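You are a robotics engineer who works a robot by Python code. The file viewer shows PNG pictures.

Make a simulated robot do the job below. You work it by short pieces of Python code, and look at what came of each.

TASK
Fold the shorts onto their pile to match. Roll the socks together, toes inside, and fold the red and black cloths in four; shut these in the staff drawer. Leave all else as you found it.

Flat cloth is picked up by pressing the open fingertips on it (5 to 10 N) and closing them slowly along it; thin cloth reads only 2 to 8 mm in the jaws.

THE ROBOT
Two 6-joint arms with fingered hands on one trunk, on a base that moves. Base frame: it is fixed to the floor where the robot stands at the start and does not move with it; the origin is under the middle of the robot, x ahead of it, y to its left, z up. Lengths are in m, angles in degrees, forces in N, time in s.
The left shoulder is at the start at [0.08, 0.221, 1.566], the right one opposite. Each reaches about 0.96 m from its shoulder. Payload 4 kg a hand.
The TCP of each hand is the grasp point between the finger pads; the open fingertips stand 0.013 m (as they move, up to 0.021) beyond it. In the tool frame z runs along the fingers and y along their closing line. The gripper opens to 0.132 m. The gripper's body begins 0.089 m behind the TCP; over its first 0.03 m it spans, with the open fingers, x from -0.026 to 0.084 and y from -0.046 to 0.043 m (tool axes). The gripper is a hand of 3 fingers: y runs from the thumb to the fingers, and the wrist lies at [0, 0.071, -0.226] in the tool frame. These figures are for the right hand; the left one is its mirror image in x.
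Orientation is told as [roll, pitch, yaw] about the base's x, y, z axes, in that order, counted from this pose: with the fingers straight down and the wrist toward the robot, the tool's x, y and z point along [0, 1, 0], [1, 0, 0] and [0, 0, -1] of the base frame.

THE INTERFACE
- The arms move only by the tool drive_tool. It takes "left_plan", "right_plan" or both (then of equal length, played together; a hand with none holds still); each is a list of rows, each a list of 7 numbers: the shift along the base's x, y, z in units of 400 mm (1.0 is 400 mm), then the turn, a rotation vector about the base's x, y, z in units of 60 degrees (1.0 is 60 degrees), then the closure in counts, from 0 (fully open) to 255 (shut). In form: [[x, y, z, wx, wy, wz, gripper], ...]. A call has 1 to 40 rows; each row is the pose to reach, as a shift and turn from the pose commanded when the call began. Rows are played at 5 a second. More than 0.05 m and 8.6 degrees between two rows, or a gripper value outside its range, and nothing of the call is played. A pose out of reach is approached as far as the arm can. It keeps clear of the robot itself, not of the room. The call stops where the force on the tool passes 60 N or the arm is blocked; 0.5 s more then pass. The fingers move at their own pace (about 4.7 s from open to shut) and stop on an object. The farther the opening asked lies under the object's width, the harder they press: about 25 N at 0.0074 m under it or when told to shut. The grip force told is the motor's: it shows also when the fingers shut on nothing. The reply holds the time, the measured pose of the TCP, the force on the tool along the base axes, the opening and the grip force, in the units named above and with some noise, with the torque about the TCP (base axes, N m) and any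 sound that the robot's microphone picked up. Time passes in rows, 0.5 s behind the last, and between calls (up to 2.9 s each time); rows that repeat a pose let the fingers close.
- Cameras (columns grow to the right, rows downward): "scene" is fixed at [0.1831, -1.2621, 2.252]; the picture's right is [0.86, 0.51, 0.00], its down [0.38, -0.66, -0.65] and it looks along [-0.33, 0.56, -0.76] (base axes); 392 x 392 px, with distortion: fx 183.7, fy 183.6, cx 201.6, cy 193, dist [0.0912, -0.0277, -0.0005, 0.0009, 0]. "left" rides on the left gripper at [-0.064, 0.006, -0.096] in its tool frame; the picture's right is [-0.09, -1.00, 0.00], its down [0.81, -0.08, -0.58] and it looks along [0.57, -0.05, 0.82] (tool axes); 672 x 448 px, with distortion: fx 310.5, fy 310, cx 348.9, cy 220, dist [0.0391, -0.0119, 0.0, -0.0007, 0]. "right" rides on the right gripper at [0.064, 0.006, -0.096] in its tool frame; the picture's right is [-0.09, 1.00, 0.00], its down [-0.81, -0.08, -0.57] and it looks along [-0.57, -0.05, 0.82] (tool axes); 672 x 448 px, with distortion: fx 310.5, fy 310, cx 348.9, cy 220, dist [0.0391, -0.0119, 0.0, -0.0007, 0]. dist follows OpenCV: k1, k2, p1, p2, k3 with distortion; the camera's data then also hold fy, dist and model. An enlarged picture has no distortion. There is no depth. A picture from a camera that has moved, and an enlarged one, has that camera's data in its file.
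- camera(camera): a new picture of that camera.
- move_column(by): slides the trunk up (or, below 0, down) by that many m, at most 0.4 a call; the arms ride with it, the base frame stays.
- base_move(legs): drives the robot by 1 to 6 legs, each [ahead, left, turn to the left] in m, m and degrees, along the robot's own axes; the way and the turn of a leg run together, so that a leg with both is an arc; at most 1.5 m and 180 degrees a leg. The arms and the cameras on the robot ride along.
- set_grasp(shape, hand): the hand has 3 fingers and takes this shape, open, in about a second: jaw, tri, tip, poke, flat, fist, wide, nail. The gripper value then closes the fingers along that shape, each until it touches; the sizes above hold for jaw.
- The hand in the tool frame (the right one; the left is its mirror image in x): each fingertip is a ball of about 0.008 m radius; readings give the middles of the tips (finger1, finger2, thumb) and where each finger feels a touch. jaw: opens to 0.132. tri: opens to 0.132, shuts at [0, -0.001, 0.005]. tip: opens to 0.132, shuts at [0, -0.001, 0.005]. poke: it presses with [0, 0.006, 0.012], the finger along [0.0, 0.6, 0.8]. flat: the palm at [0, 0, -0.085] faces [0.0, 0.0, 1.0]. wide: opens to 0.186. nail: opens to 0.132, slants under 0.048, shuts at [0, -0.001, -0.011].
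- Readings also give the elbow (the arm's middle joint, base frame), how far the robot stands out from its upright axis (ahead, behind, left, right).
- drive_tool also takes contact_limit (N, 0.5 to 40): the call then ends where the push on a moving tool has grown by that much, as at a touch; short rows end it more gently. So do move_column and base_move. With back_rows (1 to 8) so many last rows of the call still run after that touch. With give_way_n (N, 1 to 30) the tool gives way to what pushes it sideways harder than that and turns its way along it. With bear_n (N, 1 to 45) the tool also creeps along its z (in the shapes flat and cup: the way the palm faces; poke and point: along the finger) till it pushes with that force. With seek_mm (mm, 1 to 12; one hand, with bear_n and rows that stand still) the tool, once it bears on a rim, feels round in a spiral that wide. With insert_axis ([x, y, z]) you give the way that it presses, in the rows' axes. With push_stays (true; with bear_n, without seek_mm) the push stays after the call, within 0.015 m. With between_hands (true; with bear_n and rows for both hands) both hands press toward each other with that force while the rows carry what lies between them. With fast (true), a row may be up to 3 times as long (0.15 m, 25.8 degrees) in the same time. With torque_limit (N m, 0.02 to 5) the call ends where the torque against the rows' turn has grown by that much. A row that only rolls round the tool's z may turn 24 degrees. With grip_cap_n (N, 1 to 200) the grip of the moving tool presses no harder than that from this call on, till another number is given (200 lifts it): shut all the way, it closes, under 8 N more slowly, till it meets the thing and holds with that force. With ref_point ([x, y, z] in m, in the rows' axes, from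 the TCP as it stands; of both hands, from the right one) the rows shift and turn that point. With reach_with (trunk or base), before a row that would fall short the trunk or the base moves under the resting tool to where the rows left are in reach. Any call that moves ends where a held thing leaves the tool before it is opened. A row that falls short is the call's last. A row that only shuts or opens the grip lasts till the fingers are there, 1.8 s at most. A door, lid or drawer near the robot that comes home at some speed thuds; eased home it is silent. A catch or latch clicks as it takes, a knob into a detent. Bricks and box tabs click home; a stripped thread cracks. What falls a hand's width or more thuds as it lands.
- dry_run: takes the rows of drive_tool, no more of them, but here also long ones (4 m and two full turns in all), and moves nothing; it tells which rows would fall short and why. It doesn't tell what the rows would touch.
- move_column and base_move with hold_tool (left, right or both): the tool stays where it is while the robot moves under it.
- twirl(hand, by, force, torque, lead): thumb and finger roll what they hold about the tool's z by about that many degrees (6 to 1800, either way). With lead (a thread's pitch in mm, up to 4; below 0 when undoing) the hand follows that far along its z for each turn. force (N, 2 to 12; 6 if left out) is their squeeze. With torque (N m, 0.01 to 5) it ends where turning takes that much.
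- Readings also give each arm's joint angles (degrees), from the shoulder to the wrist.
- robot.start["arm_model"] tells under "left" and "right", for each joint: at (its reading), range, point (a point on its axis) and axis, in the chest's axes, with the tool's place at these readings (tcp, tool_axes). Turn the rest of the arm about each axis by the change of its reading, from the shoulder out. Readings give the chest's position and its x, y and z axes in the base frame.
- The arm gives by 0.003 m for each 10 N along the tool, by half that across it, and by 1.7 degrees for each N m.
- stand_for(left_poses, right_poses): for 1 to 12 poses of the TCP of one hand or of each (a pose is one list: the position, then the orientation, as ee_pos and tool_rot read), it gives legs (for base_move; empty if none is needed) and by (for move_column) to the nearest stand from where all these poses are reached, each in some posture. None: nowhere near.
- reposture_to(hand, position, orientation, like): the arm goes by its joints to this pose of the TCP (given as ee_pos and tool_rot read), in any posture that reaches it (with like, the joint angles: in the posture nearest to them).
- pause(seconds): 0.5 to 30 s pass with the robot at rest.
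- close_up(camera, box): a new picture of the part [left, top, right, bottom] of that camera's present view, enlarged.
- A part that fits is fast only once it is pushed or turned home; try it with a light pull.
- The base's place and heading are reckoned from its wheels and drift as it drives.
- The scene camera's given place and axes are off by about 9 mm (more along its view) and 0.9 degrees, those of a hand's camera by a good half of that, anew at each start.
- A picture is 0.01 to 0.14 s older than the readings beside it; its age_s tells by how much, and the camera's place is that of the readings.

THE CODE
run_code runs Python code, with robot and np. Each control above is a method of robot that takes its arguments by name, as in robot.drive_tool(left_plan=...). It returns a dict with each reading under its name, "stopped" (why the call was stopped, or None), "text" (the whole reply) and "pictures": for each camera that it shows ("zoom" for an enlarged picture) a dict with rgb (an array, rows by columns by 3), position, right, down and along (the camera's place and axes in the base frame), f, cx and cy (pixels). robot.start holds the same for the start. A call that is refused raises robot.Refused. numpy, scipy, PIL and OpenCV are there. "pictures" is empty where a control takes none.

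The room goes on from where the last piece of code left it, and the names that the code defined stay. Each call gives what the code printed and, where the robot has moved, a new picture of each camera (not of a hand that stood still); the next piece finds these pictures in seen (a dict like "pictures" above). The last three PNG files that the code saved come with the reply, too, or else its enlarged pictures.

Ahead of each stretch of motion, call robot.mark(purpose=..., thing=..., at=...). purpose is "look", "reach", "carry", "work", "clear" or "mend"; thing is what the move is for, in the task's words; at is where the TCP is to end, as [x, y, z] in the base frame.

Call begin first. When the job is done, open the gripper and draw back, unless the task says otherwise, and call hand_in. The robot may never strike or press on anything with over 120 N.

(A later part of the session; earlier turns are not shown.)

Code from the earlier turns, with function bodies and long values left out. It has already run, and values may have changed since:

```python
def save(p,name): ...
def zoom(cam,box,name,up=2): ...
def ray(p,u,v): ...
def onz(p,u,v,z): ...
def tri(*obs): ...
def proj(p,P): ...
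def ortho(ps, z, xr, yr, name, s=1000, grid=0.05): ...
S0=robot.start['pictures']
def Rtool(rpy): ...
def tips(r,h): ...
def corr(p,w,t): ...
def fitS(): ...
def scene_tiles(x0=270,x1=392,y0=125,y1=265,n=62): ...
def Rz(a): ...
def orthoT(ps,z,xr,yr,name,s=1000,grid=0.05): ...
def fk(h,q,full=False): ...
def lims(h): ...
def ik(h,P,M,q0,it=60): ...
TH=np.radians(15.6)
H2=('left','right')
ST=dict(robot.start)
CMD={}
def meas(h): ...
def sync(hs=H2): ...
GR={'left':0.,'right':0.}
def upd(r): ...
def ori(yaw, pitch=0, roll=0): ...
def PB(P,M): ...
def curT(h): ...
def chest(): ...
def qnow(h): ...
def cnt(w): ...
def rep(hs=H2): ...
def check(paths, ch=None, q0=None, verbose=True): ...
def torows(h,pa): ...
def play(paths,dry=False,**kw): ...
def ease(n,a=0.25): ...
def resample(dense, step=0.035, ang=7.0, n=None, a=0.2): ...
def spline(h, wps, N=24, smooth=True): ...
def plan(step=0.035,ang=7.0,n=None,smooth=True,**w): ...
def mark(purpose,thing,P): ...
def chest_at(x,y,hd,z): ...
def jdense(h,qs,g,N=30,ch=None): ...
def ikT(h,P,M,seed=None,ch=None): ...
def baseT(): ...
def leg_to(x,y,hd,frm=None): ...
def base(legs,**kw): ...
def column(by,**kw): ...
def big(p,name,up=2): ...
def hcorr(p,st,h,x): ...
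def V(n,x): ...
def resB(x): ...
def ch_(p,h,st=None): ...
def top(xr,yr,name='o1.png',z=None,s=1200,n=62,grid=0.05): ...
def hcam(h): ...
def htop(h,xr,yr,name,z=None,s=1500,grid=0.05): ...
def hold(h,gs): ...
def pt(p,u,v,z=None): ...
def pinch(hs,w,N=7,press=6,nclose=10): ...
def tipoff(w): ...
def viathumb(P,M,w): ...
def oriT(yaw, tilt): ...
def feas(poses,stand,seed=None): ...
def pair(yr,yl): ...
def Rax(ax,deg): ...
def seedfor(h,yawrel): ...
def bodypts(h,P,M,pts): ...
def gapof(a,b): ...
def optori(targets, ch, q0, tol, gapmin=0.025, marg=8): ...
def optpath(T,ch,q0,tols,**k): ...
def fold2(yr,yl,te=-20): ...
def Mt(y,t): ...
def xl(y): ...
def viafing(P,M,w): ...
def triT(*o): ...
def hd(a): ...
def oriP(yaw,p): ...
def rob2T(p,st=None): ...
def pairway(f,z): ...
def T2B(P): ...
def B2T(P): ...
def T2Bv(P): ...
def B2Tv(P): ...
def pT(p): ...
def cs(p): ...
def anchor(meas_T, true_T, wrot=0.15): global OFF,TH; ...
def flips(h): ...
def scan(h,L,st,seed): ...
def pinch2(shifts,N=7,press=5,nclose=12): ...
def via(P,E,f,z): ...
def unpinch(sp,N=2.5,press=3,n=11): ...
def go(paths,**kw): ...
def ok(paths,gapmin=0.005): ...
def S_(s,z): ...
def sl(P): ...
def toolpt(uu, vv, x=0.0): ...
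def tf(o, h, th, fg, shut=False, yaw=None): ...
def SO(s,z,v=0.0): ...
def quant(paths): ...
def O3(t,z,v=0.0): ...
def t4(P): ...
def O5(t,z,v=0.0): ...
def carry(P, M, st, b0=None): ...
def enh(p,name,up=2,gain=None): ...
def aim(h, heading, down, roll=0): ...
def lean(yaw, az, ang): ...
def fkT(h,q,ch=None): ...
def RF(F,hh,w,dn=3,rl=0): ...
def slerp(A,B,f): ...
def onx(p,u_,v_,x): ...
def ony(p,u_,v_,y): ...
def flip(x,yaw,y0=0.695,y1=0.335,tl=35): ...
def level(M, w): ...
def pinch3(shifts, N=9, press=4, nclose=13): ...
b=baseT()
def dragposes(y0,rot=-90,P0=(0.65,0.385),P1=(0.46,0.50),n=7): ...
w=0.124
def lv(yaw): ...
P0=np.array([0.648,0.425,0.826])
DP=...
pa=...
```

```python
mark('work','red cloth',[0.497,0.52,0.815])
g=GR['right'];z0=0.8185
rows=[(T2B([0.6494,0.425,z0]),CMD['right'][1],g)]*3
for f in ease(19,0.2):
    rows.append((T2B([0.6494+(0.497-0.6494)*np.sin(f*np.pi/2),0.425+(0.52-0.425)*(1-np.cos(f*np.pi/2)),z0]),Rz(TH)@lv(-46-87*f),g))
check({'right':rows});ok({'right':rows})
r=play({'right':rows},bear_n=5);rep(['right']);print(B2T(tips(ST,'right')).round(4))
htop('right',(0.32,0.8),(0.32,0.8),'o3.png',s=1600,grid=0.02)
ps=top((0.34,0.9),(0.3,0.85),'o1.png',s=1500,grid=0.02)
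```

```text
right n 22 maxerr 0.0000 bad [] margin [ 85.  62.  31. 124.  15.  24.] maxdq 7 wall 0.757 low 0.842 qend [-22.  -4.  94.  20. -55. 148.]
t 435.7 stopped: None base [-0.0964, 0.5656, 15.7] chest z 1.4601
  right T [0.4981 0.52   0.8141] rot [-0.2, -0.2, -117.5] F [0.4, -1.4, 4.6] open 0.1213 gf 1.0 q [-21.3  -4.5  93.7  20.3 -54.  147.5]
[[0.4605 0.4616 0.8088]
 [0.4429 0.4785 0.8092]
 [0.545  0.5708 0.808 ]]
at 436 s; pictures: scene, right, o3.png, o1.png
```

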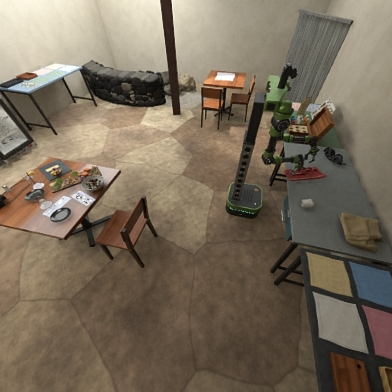

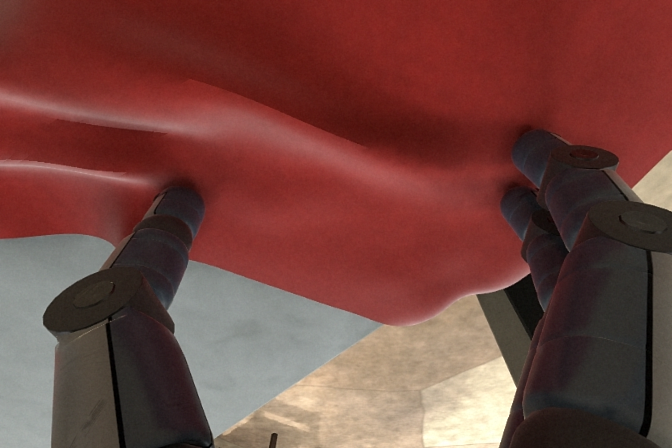

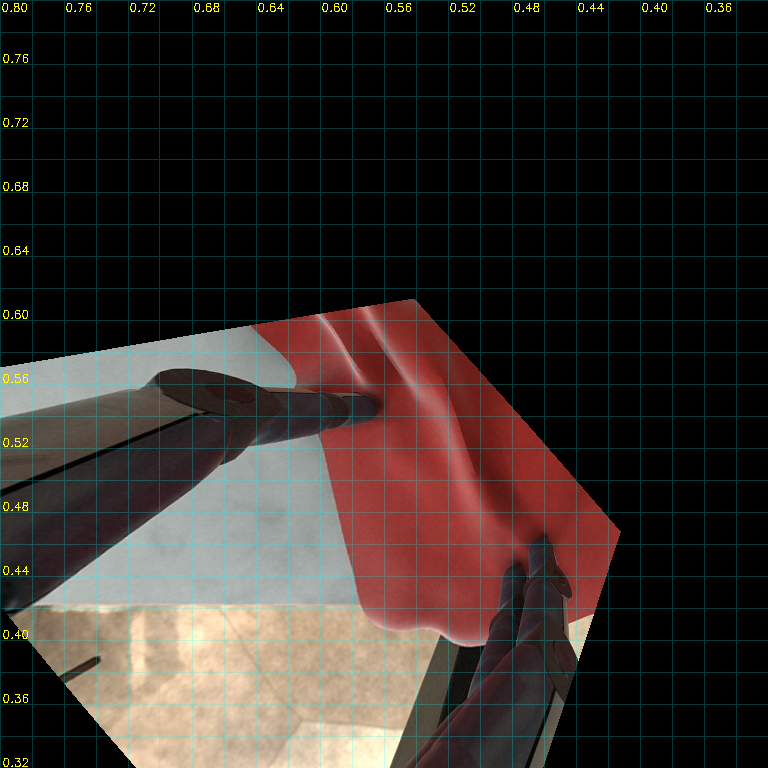

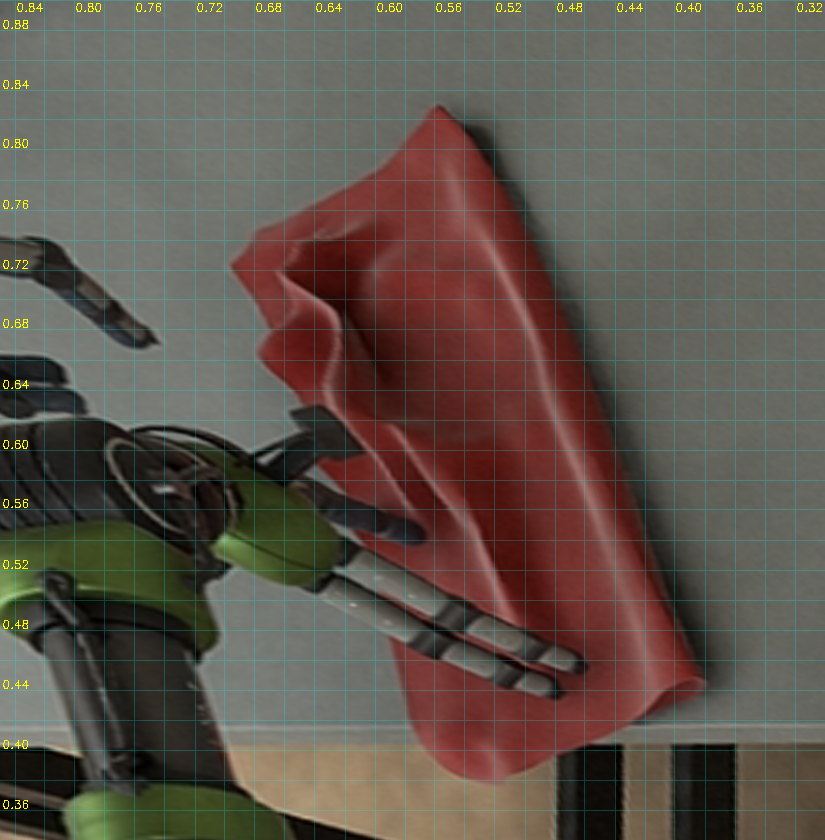

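```python
p0=cs(S0['scene']);print(proj(p0,T2B([[0.42,0.5,0.8]])))
z=zoom('scene',[282,160,312,190],'z1.png',2)
z2=zoom('right',[330,230,570,390],'z2.png',2)
big(hcam('left'),'l1.png',2)
```

```text
(array([287.33664762]), array([173.90354162]))
at 436 s; pictures: z1.png, z2.png, l1.png
```

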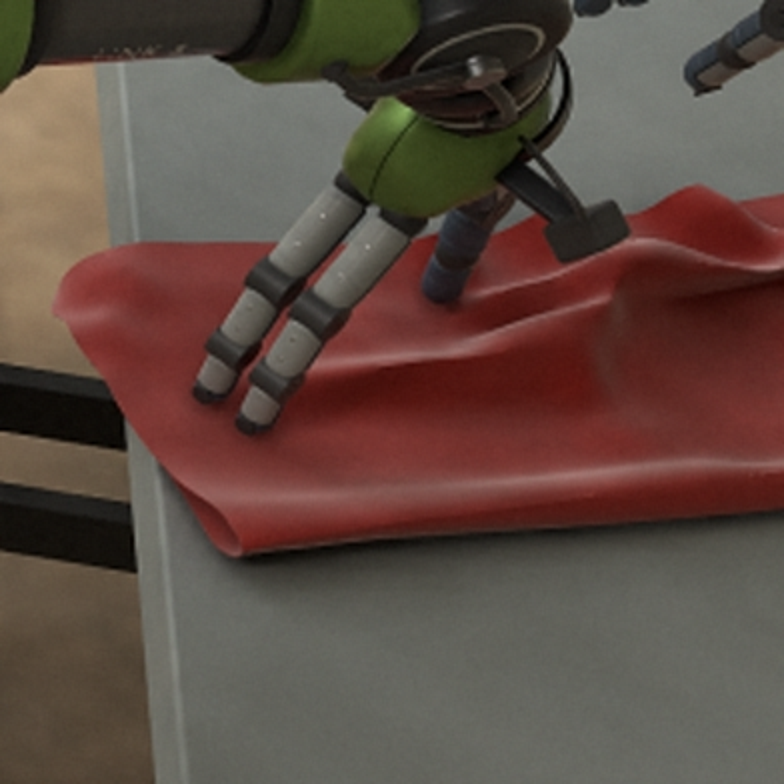

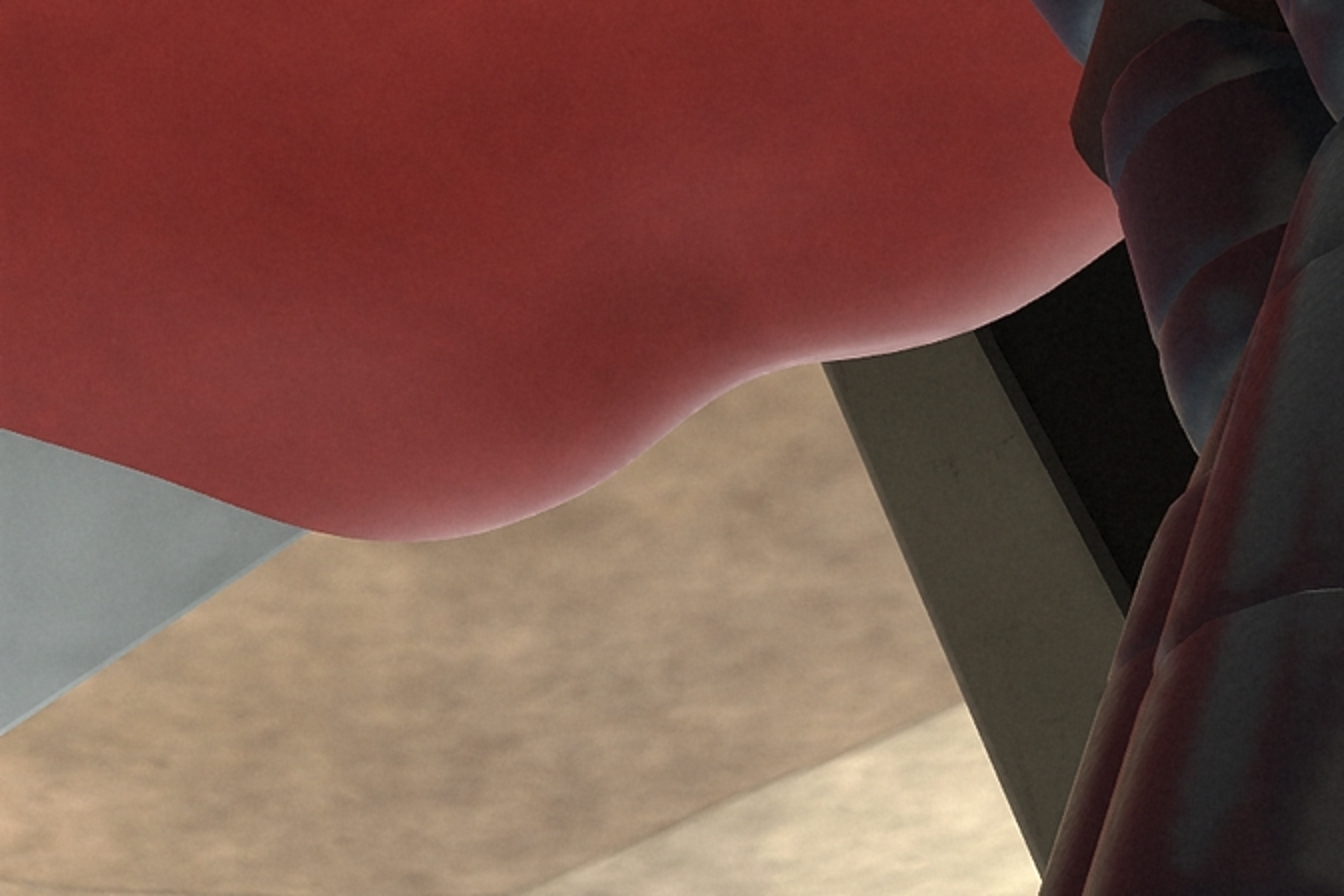

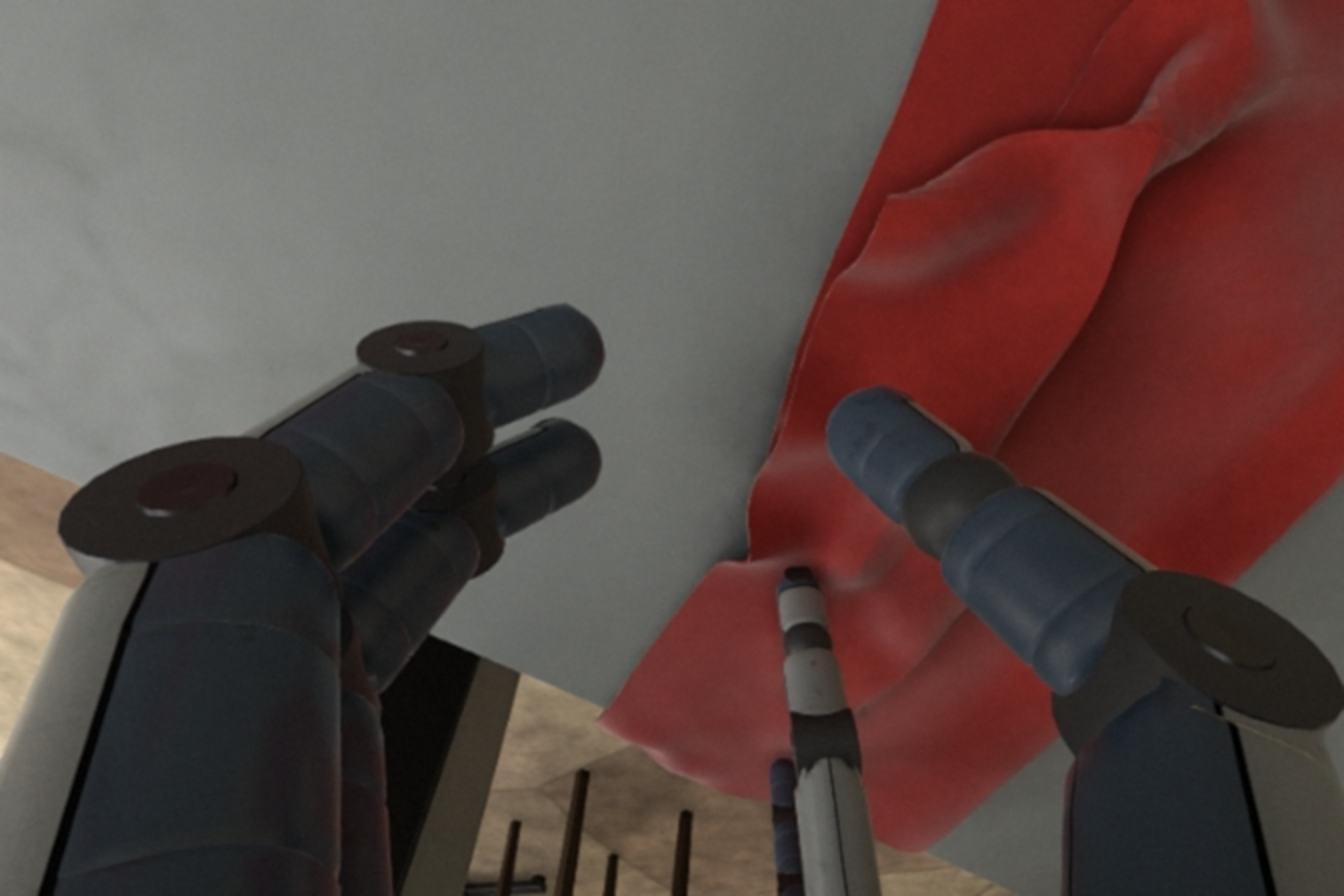

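```python
def LL(a,t=20): return lean(-t,-t,a)
def LR(a,t=20): return lean(t,t,a)
PL=[([0.39,0.565,0.785],LL(80)),([0.335,0.565,0.805],LL(75)),([0.335,0.565,0.805],LL(75)),([0.385,0.53,1.02],LL(78)),([0.385,0.50,1.23],LL(85)),([0.42,0.48,1.13],LL(78)),([0.66,0.48,0.96],LL(60)),([0.405,0.48,0.815],LL(60))]
PR=[([0.30,0.39,0.80],LR(65)),([0.35,0.40,0.80],LR(65)),([0.40,0.415,0.803],LR(65)),([0.385,0.37,1.02],LR(78)),([0.385,0.34,1.23],LR(85)),([0.42,0.32,1.13],LR(78)),([0.66,0.32,0.96],LR(60)),([0.405,0.32,0.815],LR(60))]
s0={'left':np.array([-15,0,90,0,-70,0.]),'right':np.array([15,0,90,0,-70,0.])}
for x in (-0.12,-0.18,-0.24):
  for z in (1.40,1.46,1.55):
    st=(x,0.44,0,z);print(x,z,scan('left',PL,st,s0['left']),scan('right',PR,st,s0['right']),feas({'left':PL,'right':PR},st,s0)['gap'])
```

```text
-0.12 1.4 [48, 39, 39, 14, -40, 9, 32, 44] [40, 45, 51, 15, -56, 6, 30, 44] 0.056
-0.12 1.46 [52, 43, 43, 23, -1, 14, 42, 54] [44, 51, 58, 23, -17, 12, 40, 54] 0.056
-0.12 1.55 [39, 52, 52, 38, 9, 26, 35, 62] [51, 58, 55, 38, 8, 23, 41, 61] 0.056
-0.18 1.4 [56, 48, 48, 22, 4, 18, 41, 44] [45, 52, 54, 22, 3, 15, 38, 43] 0.056
-0.18 1.46 [61, 51, 51, 30, 8, 23, 33, 55] [51, 59, 64, 31, 7, 21, 40, 54] 0.056
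-0.18 1.55 [13, 54, 54, 45, 17, 34, -32, -80] [59, 53, 42, 45, 16, 31, -23, -113] 0.056
-0.24 1.4 [66, 57, 57, 31, 11, 20, -15, -80] [52, 54, 55, 31, 11, 19, -4, 45] 0.056
-0.24 1.46 [53, 60, 60, 39, 18, 30, -39, -82] [59, 65, 60, 39, 17, 29, -30, -105] 0.056
-0.24 1.55 [-22, 42, 42, 53, 26, 44, -81, 29] [52, 39, -3, 54, 25, 41, -71, 36] 0.056
at 436 s; pictures: none, as the robot has not moved
```

```python
CMD['right']=meas('right')
mark('clear','red cloth',[0.50,0.50,0.88])
pa=quant(plan(right=[([0.498,0.52,0.835],None,None),([0.50,0.49,0.885],lean(-105,0,10),cnt(0.09))],step=0.02,ang=7))
check(pa);go(pa)
mark('reach','red cloth',[0.36,0.57,0.79])
base([leg_to(-0.17,0.44,0)]);rep(['left','right'])
qL=ikT('left',[0.33,0.60,0.81],LL(80),s0['left']);qR=ikT('right',[0.33,0.37,0.83],LR(65),s0['right']);print(qL.round(),qR.round())
pa=quant(resample({'left':jdense('left',[qL],cnt(0.06)),'right':jdense('right',[qR],cnt(0.05))},0.03,8))
check(pa)
for h in H2: print(np.array([B2T(p[0]) for p in pa[h]])[::2].round(3).tolist())
pl=big(hcam('left'),'l1.png',2)
```

```text
right n 7 maxerr 0.0000 bad [] margin [ 86.  58.  40. 130.  43.  24.] maxdq 7 wall 0.563 low 0.848 qend [-14.  -8. 107.  34. -72. 113.]
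base T [-0.1702  0.4367 -0.3376] None
t 440.0 stopped: None base [-0.2705, 0.386, 15.1] chest z 1.4601
  left T [0.404  0.5522 0.8863] rot [0.1, 0.0, 139.7] F [-0.2, -0.6, -0.3] open 0.0401 gf 0.1 q [ -5.6  11.5  86.8  31.  -72.5 127.7]
  right T [0.2828 0.3639 0.8837] rot [9.9, 2.5, -89.9] F [0.4, 0.5, 0.7] open 0.0902 gf 0.0 q [-14.5  -8.4 108.   33.5 -71.4 113.1]
[  4. -17.  83.  29. -32. -43.] [-20. -14.  94.   0. -55.  -0.]
left n 23 maxerr 0.0000 bad [] margin [102.  49.  61. 133.  43.  48.] maxdq 9 wall 0.474 low 0.753 qend [  4. -17.  83.  29. -32. -43.]
right n 23 maxerr 0.0001 bad [] margin [ 87.  52.  40. 131.  44.  61.] maxdq 6 wall 0.366 low 0.788 qend [-20. -14.  94.   0. -55.  -0.]
 arm gap 0.134
[[0.406, 0.557, 0.882], [0.413, 0.574, 0.867], [0.422, 0.596, 0.852], [0.428, 0.613, 0.841], [0.431, 0.626, 0.835], [0.43, 0.633, 0.833], [0.423, 0.635, 0.832], [0.41, 0.633, 0.831], [0.393, 0.626, 0.828], [0.369, 0.616, 0.823], [0.344, 0.606, 0.815], [0.33, 0.6, 0.81]]
[[0.286, 0.361, 0.882], [0.296, 0.351, 0.875], [0.31, 0.34, 0.867], [0.322, 0.331, 0.863], [0.333, 0.326, 0.86], [0.342, 0.326, 0.858], [0.347, 0.329, 0.856], [0.349, 0.335, 0.854], [0.348, 0.344, 0.849], [0.343, 0.355, 0.843], [0.335, 0.365, 0.835], [0.33, 0.37, 0.83]]
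at 440 s; pictures: scene, right, left, l1.png
```

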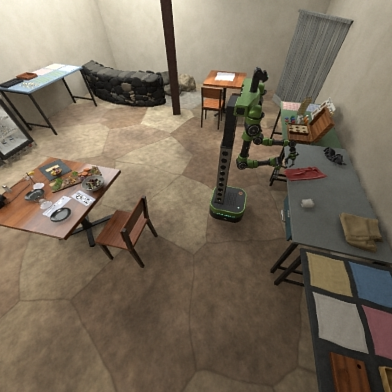

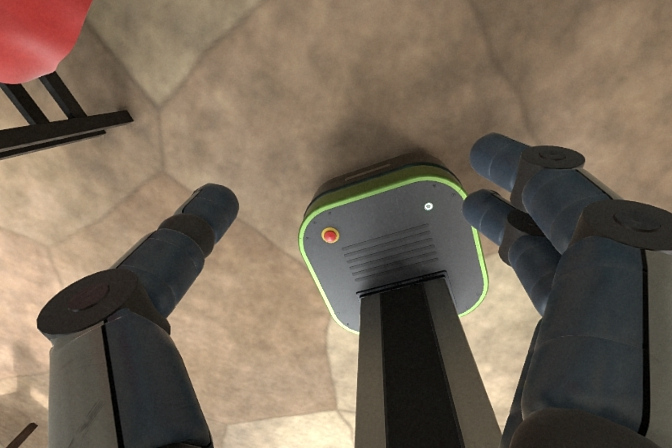

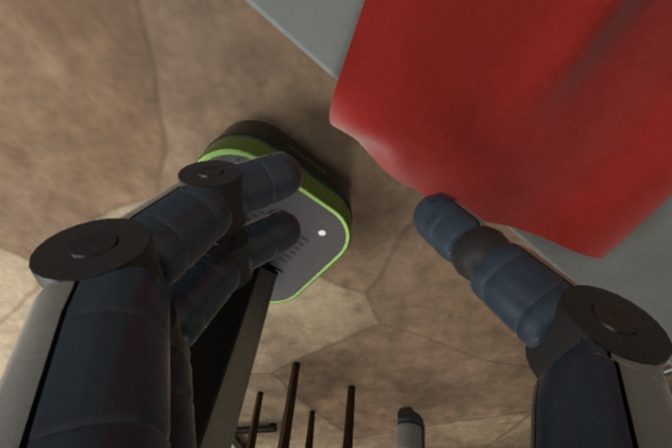

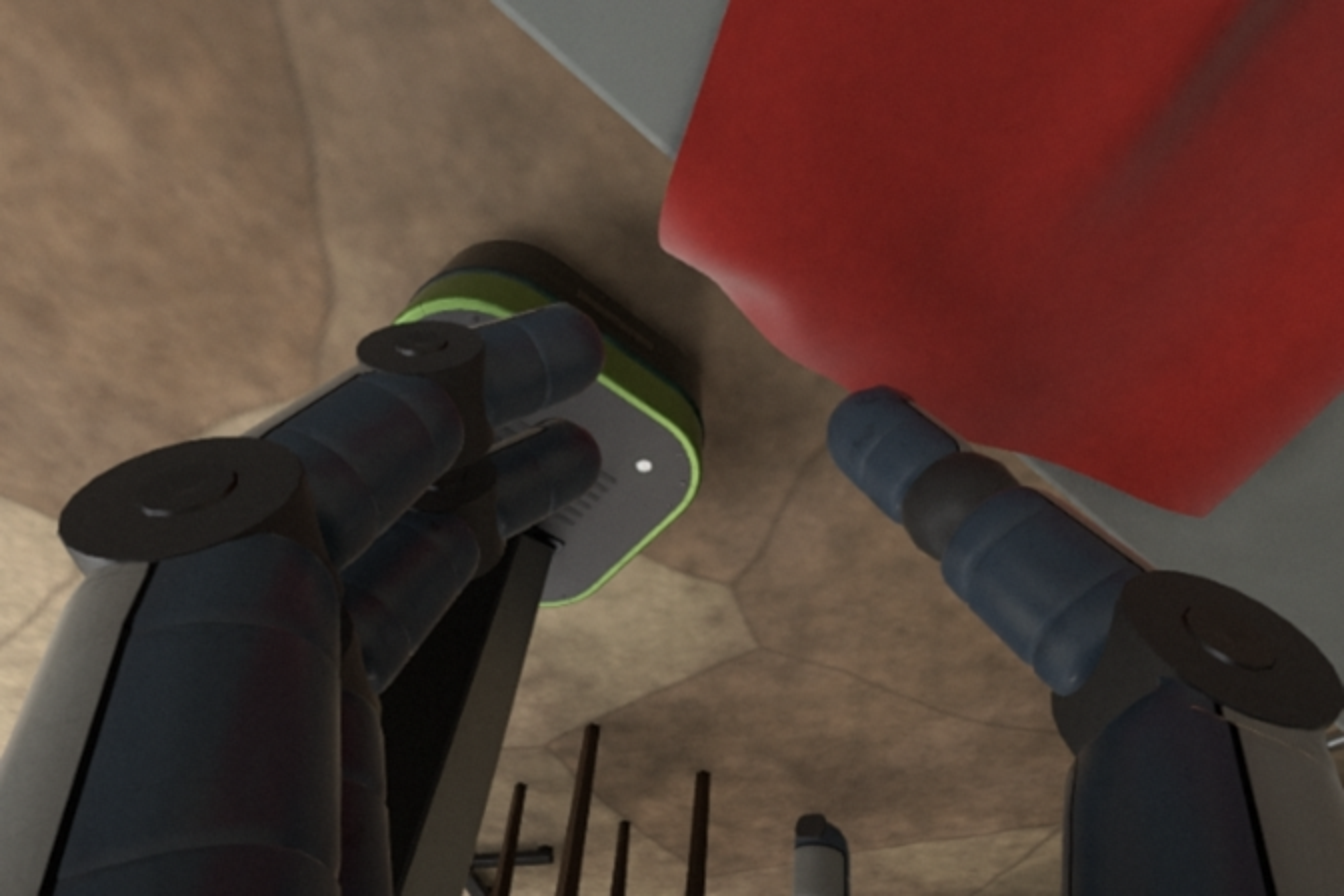

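```python
def jpath(h,qs,g,via,N=30):
    # orientations from a joint-space path, positions along a spline through the given points
    d=jdense(h,qs,g,N);from scipy.interpolate import PchipInterpolator as PC
    X=np.array([B2T(CMD[h][0])]+[np.array(v,float) for v in via]);t=np.linspace(0,1,len(X));tt=np.linspace(0,1,len(d))
    Ps=T2B(PC(t,X)(tt)) if len(X)>2 else T2B(X[0]+np.outer(tt,X[1]-X[0]))
    return [(P,M,g_) for P,(_,M,g_) in zip(Ps,d)]
pa=quant(resample({'left':jpath('left',[qL],cnt(0.06),[[0.36,0.58,0.865],[0.33,0.60,0.81]]),'right':jpath('right',[qR],cnt(0.05),[[0.33,0.37,0.83]])},0.03,8))
check(pa);go(pa);rep(['left','right'])
pl2=big(hcam('left'),'l1.png',2);pr2=big(hcam('right'),'r1.png',2)
z=zoom('scene',[276,158,306,188],'z1.png',2)
```

```text
left n 23 maxerr 0.0000 bad [] margin [ 95.  48.  46. 133.  43.  47.] maxdq 11 wall 0.470 low 0.753 qend [  4. -17.  83.  29. -32. -43.]
right n 23 maxerr 0.0001 bad [] margin [ 80.  51.  39. 131.  44.  60.] maxdq 7 wall 0.346 low 0.788 qend [-20. -14.  94.   0. -55.  -0.]
 arm gap 0.074
t 445.2 stopped: None base [-0.2704, 0.386, 15.1] chest z 1.4601
  left T [0.3307 0.6009 0.8092] rot [-0.5, -79.8, -4.0] F [4.7, -1.4, 0.6] open 0.0599 gf 0.1 q [  3.7 -17.3  83.7  28.5 -32.1 -42.9]
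  right T [0.3312 0.3706 0.8293] rot [0.1, -64.8, 35.3] F [0.4, -0.1, 0.3] open 0.0502 gf 0.1 q [-20.1 -14.1  93.9   0.2 -55.   -0.3]
at 445 s; pictures: scene, right, left, l1.png, r1.png, z1.png
```

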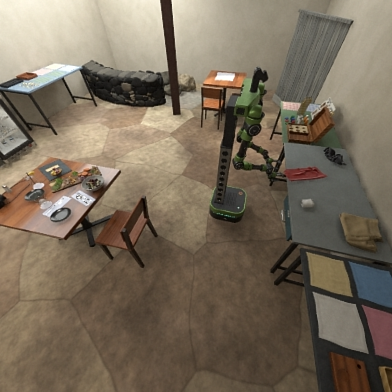

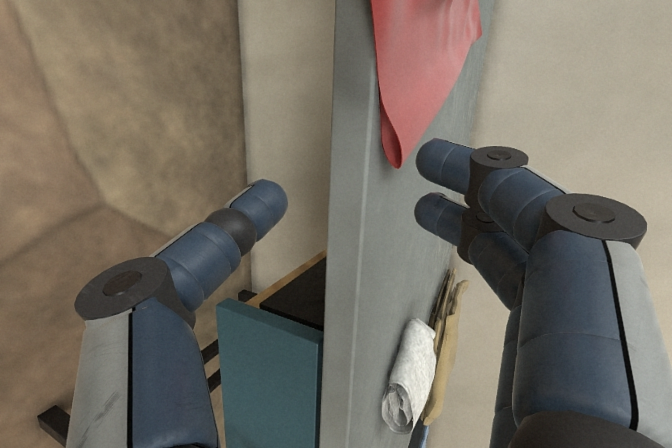

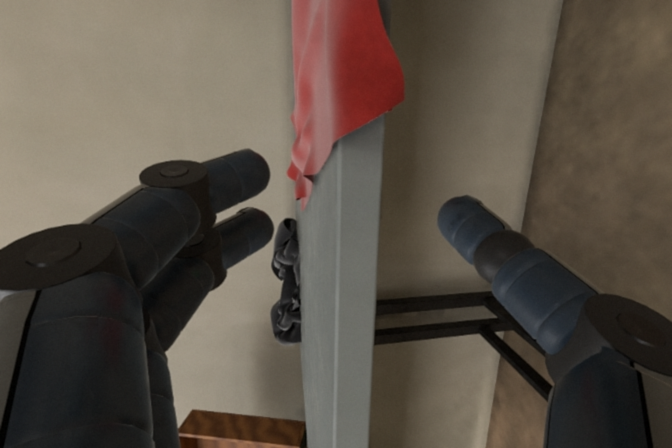

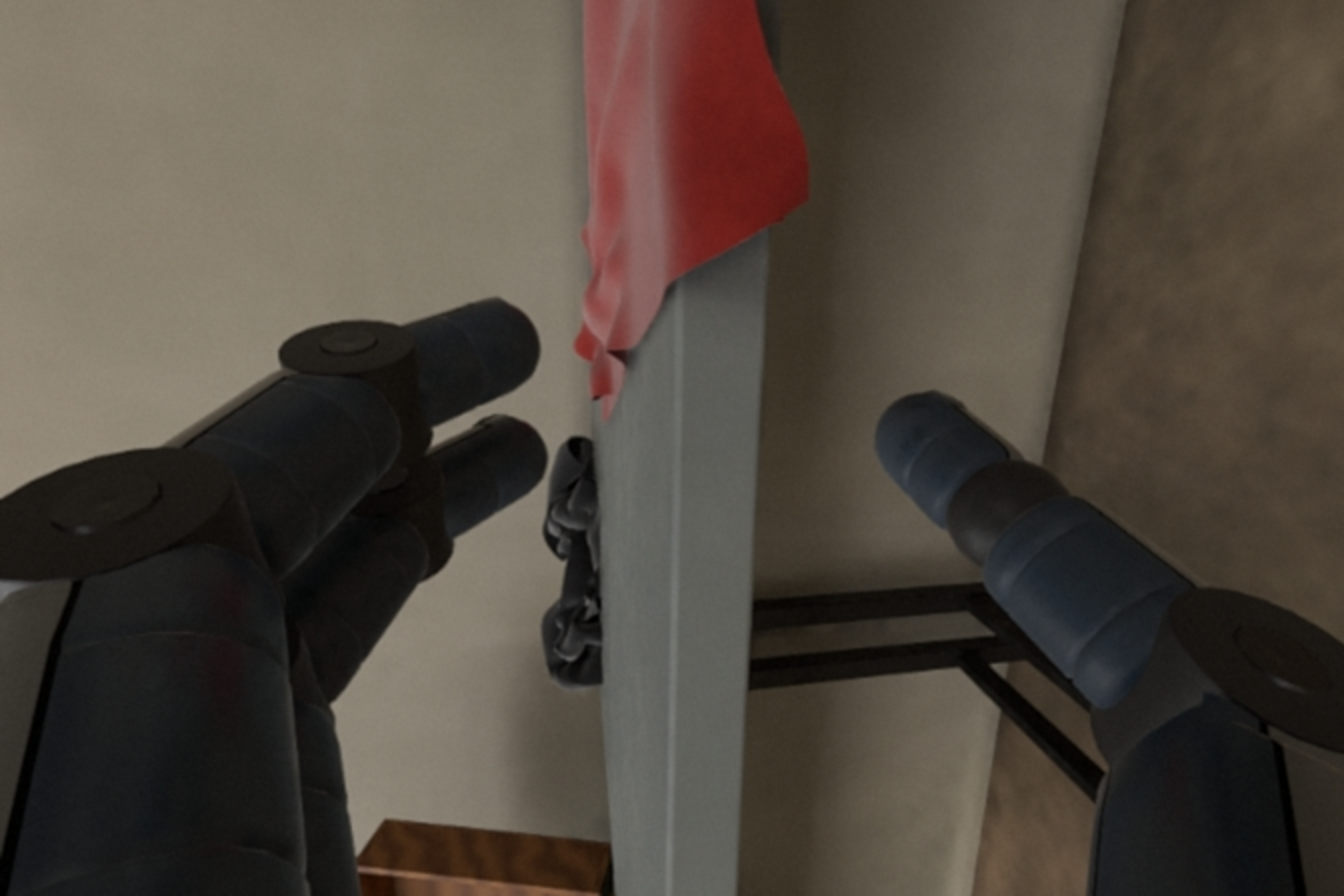

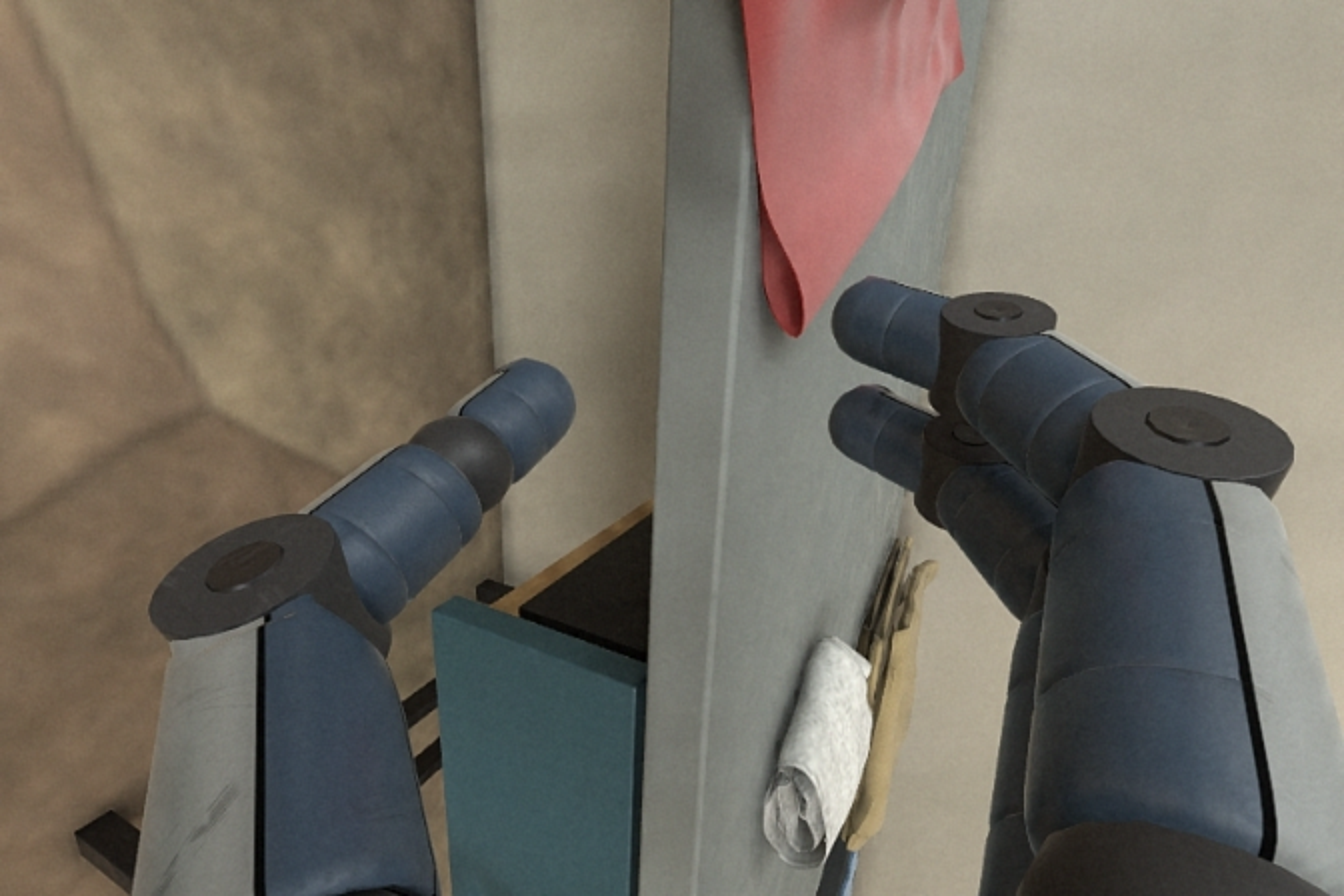

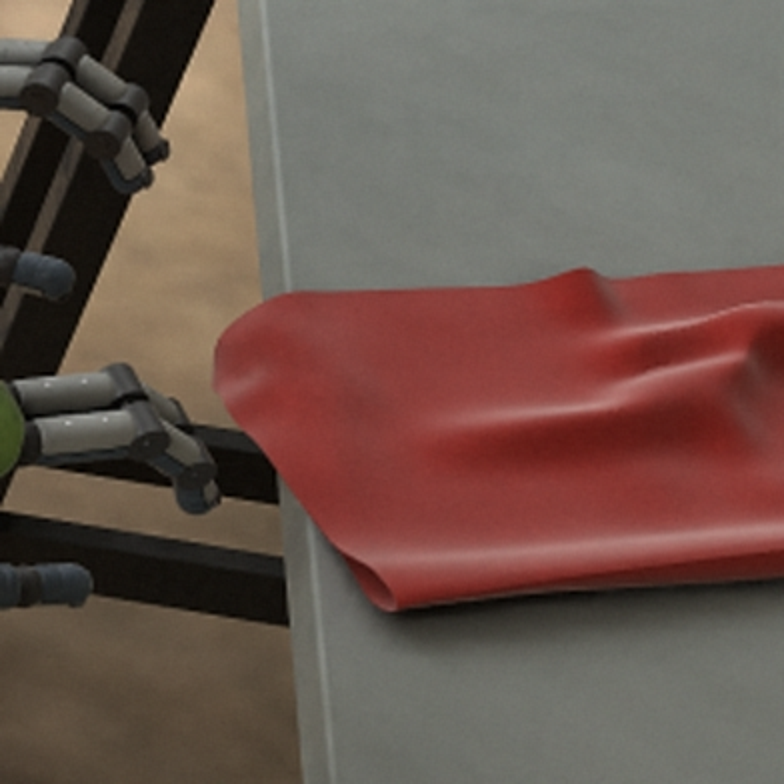

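```python
zc=cs(z)
print('tip',triT((pl2,808,203),(zc,214,388)),triT((pl2,808,203),(pl,661,243)))
print('edge crossing',triT((pl2,675,285),(zc,288,293)),triT((pl2,675,285),(pl,675,157)))
print('edge by left',[pt(pl2,u,v,0.80) for u,v in [(678,300),(673,600),(667,880)]],'lower',[onx(pl2,u,v,0.42) for u,v in [(768,250),(750,600)]])
print('edge by right',[pt(pr2,u,v,0.80) for u,v in [(743,150),(722,450),(697,880)]])
print('fold corner',triT((pr2,797,337),(zc,396,610)))
z2=zoom('left',[290,20,470,140],'z2.png',2)
```

```text
tip (array([0.3964, 0.5536, 0.7672]), [0.0027, 0.0027]) (array([0.3915, 0.5587, 0.771 ]), [0.0031, 0.0031])
edge crossing (array([0.416 , 0.5783, 0.8028]), [0.0007, 0.0007]) (array([0.4204, 0.5776, 0.8015]), [0.0003, 0.0003])
edge by left [array([0.4233, 0.5825, 0.8   ]), array([0.4217, 0.6867, 0.8   ]), array([0.4217, 0.8121, 0.8   ])] lower [array([0.42  , 0.5668, 0.7726]), array([0.42  , 0.6881, 0.772 ])]
edge by right [array([0.4125, 0.4258, 0.8   ]), array([0.4122, 0.331 , 0.8   ]), array([0.4169, 0.1303, 0.8   ])]
fold corner (array([0.4447, 0.3687, 0.8137]), [0.0007, 0.0007])
at 445 s; pictures: z2.png
```

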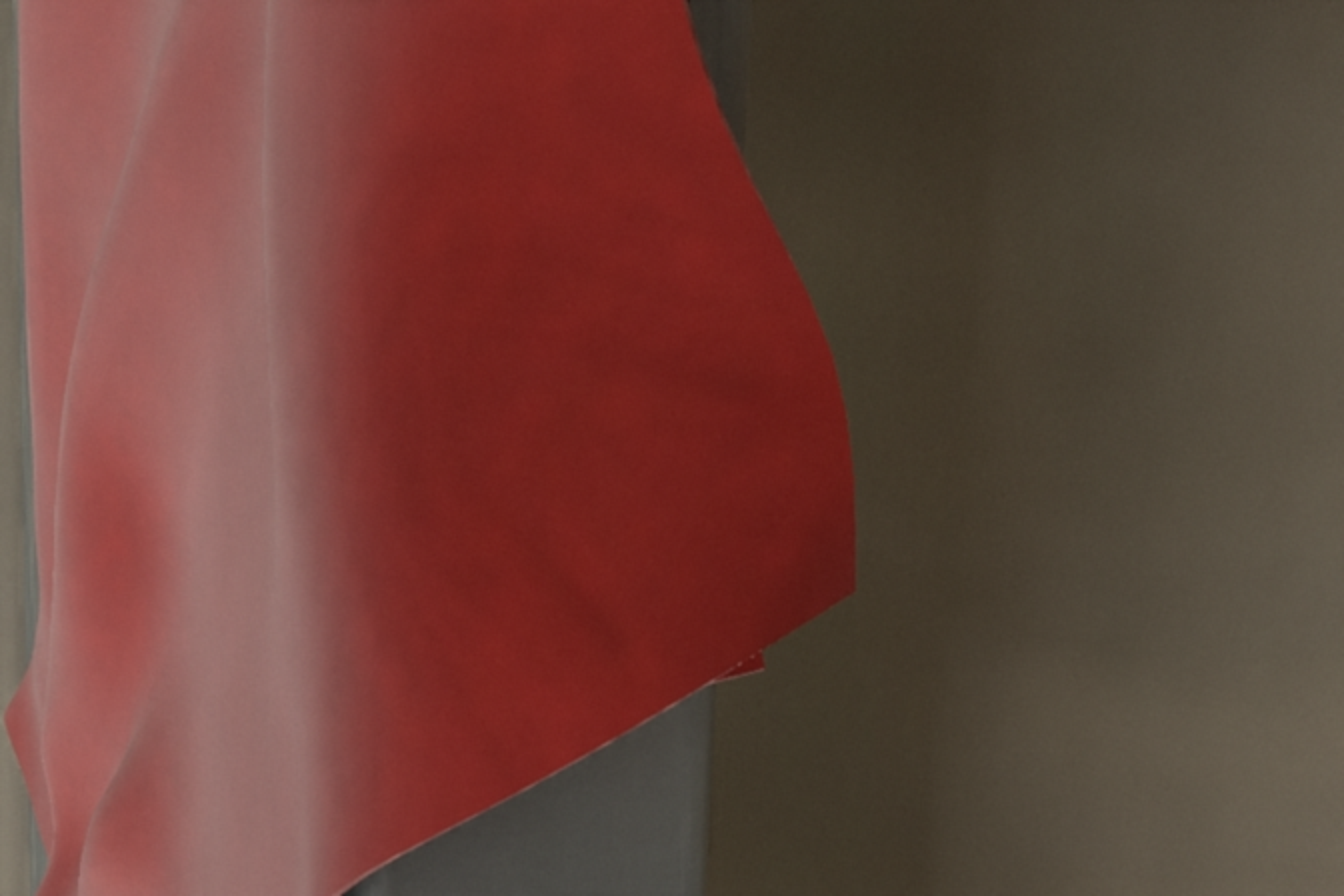

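```python
mark('reach','red cloth',[0.402,0.553,0.803])
M=LL(78)
def VT(p,w,M=M): return (viathumb(np.array(p,float),M,w),M,cnt(w))
pa=quant(plan(left=[VT([0.365,0.56,0.752],0.062),VT([0.411,0.543,0.750],0.064),VT([0.409,0.543,0.763],0.056),VT([0.399,0.547,0.779],0.042),VT([0.399,0.552,0.793],0.03)],step=0.011))
check(pa);go(pa);rep(['left']);print(B2T(tips(ST,'left')).round(4))
pl2=big(hcam('left'),'l1.png',2);z=zoom('scene',[276,158,306,188],'z1.png',2)
```

```text
left n 16 maxerr 0.0000 bad [] margin [ 99.  49.  64. 136.  81. 130.] maxdq 3 wall 0.431 low 0.736 qend [ -7.  -7.  78.  14. -34. -22.]
t 448.9 stopped: None base [-0.2704, 0.386, 15.1] chest z 1.4601
  left T [0.4006 0.552  0.8159] rot [-0.7, -78.2, -3.7] F [4.2, -1.5, -0.7] open 0.0292 gf 0.0 q [ -6.8  -7.5  77.7  14.3 -33.5 -21.9]
[[0.4037 0.5384 0.8354]
 [0.4116 0.5607 0.8355]
 [0.399  0.5528 0.7953]]
at 449 s; pictures: scene, left, l1.png, z1.png
```

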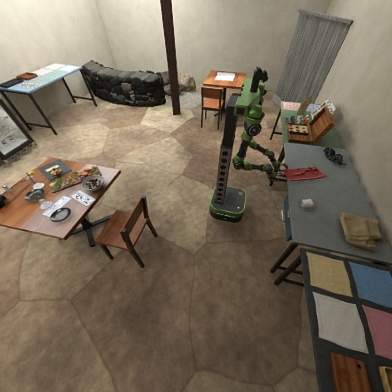

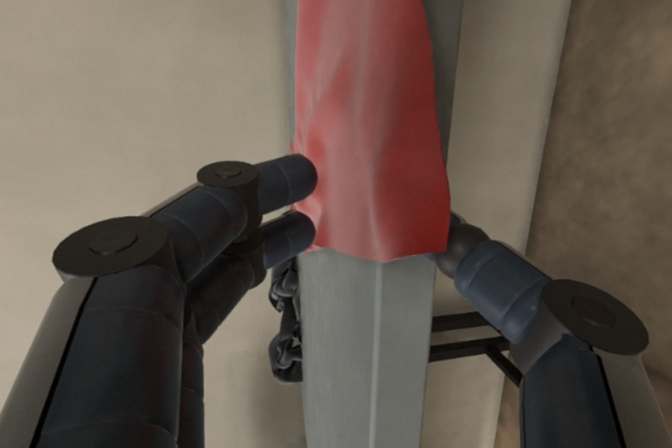

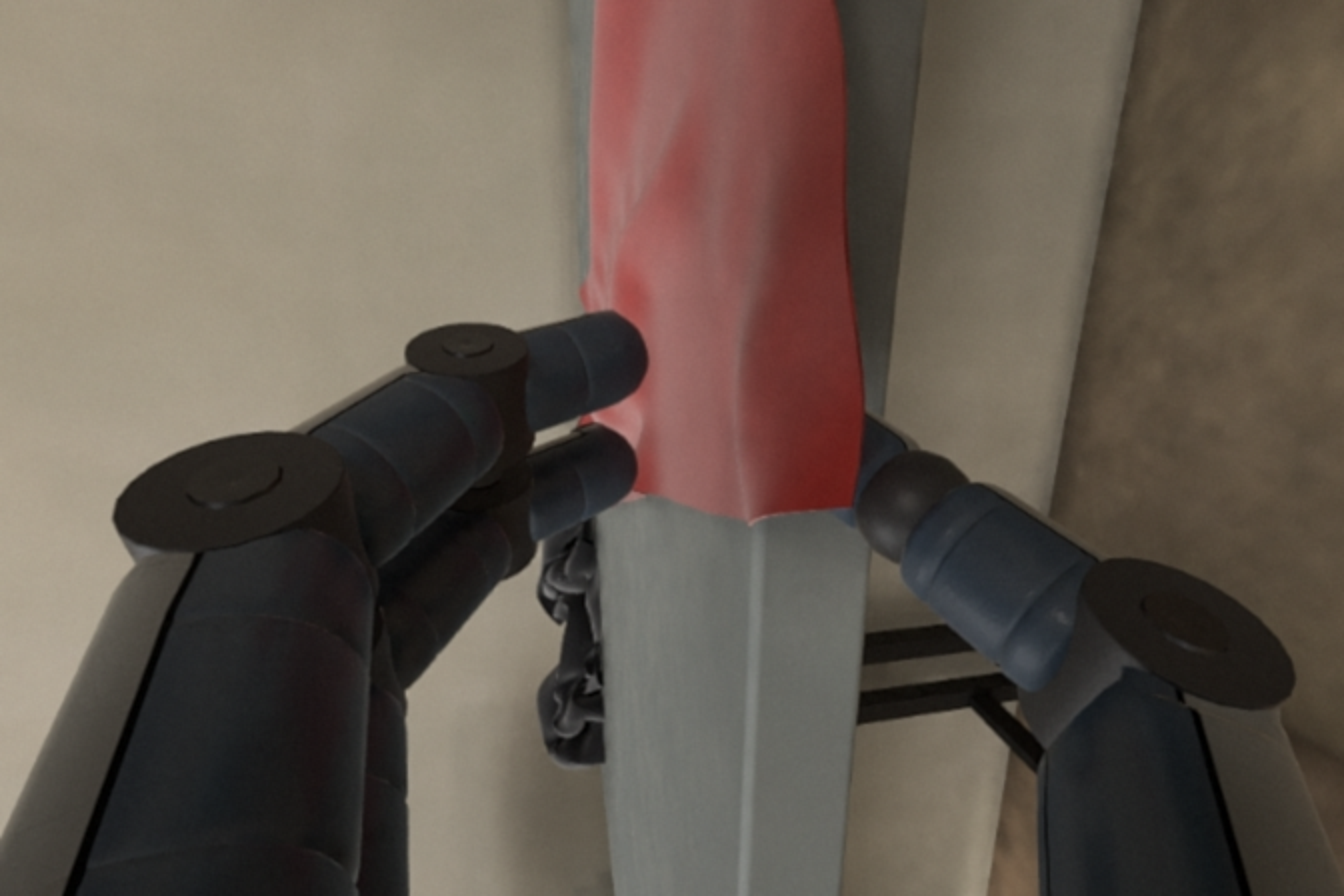

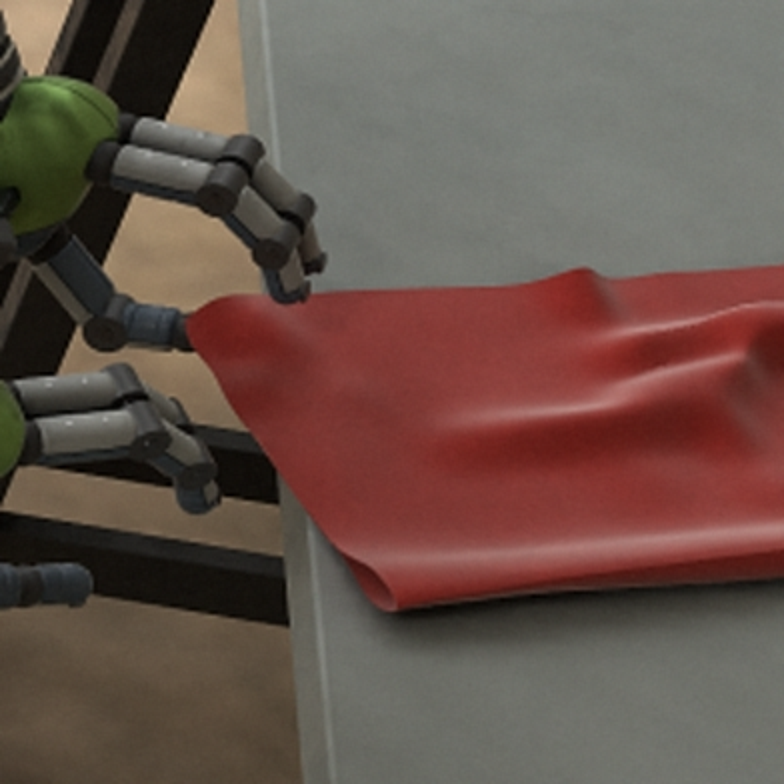

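```python
mark('work','red cloth',[0.338,0.55,0.806])
M=LL(78);th=np.array([0.399,0.552,0.7955])
def clamp_rows(h,th,M,w0,n=6):
    o=[]
    for w in np.linspace(w0,0,n+1)[1:]: o.append((T2B(viathumb(th,M,w)),Rz(TH)@M,cnt(w)))
    return o+[o[-1]]*2
r=go({'left':clamp_rows('left',th,M,0.03)});rep(['left'])
pa=plan(left=[([0.338,0.55,0.806],M,None)],step=0.012)
check(pa);go(pa);rep(['left'])
pl2=big(hcam('left'),'l1.png',2);pr2=big(hcam('right'),'r1.png',2);z=zoom('scene',[276,158,306,188],'z1.png',2)
```

```text
t 452.3 stopped: None base [-0.2704, 0.386, 15.1] chest z 1.46
  left T [0.3979 0.5529 0.8034] rot [1.1, -77.9, -5.4] F [4.2, -1.4, 0.2] open 0.0 gf 25.3 q [ -6.9  -7.   75.1  14.3 -31.6 -22.3]
left n 6 maxerr 0.0001 bad [] margin [ 98.  51.  64. 149.  83. 149.] maxdq 2 wall 0.406 low 0.750 qend [ -9. -15.  83.  13. -31. -20.]
t 454.0 stopped: None base [-0.2704, 0.386, 15.1] chest z 1.4601
  left T [0.3395 0.5503 0.8048] rot [1.1, -77.8, -5.4] F [4.7, -1.7, 0.1] open 0.0 gf 25.0 q [ -9.3 -15.4  82.8  11.8 -30.4 -18.3]
at 454 s; pictures: scene, left, l1.png, r1.png, z1.png
```

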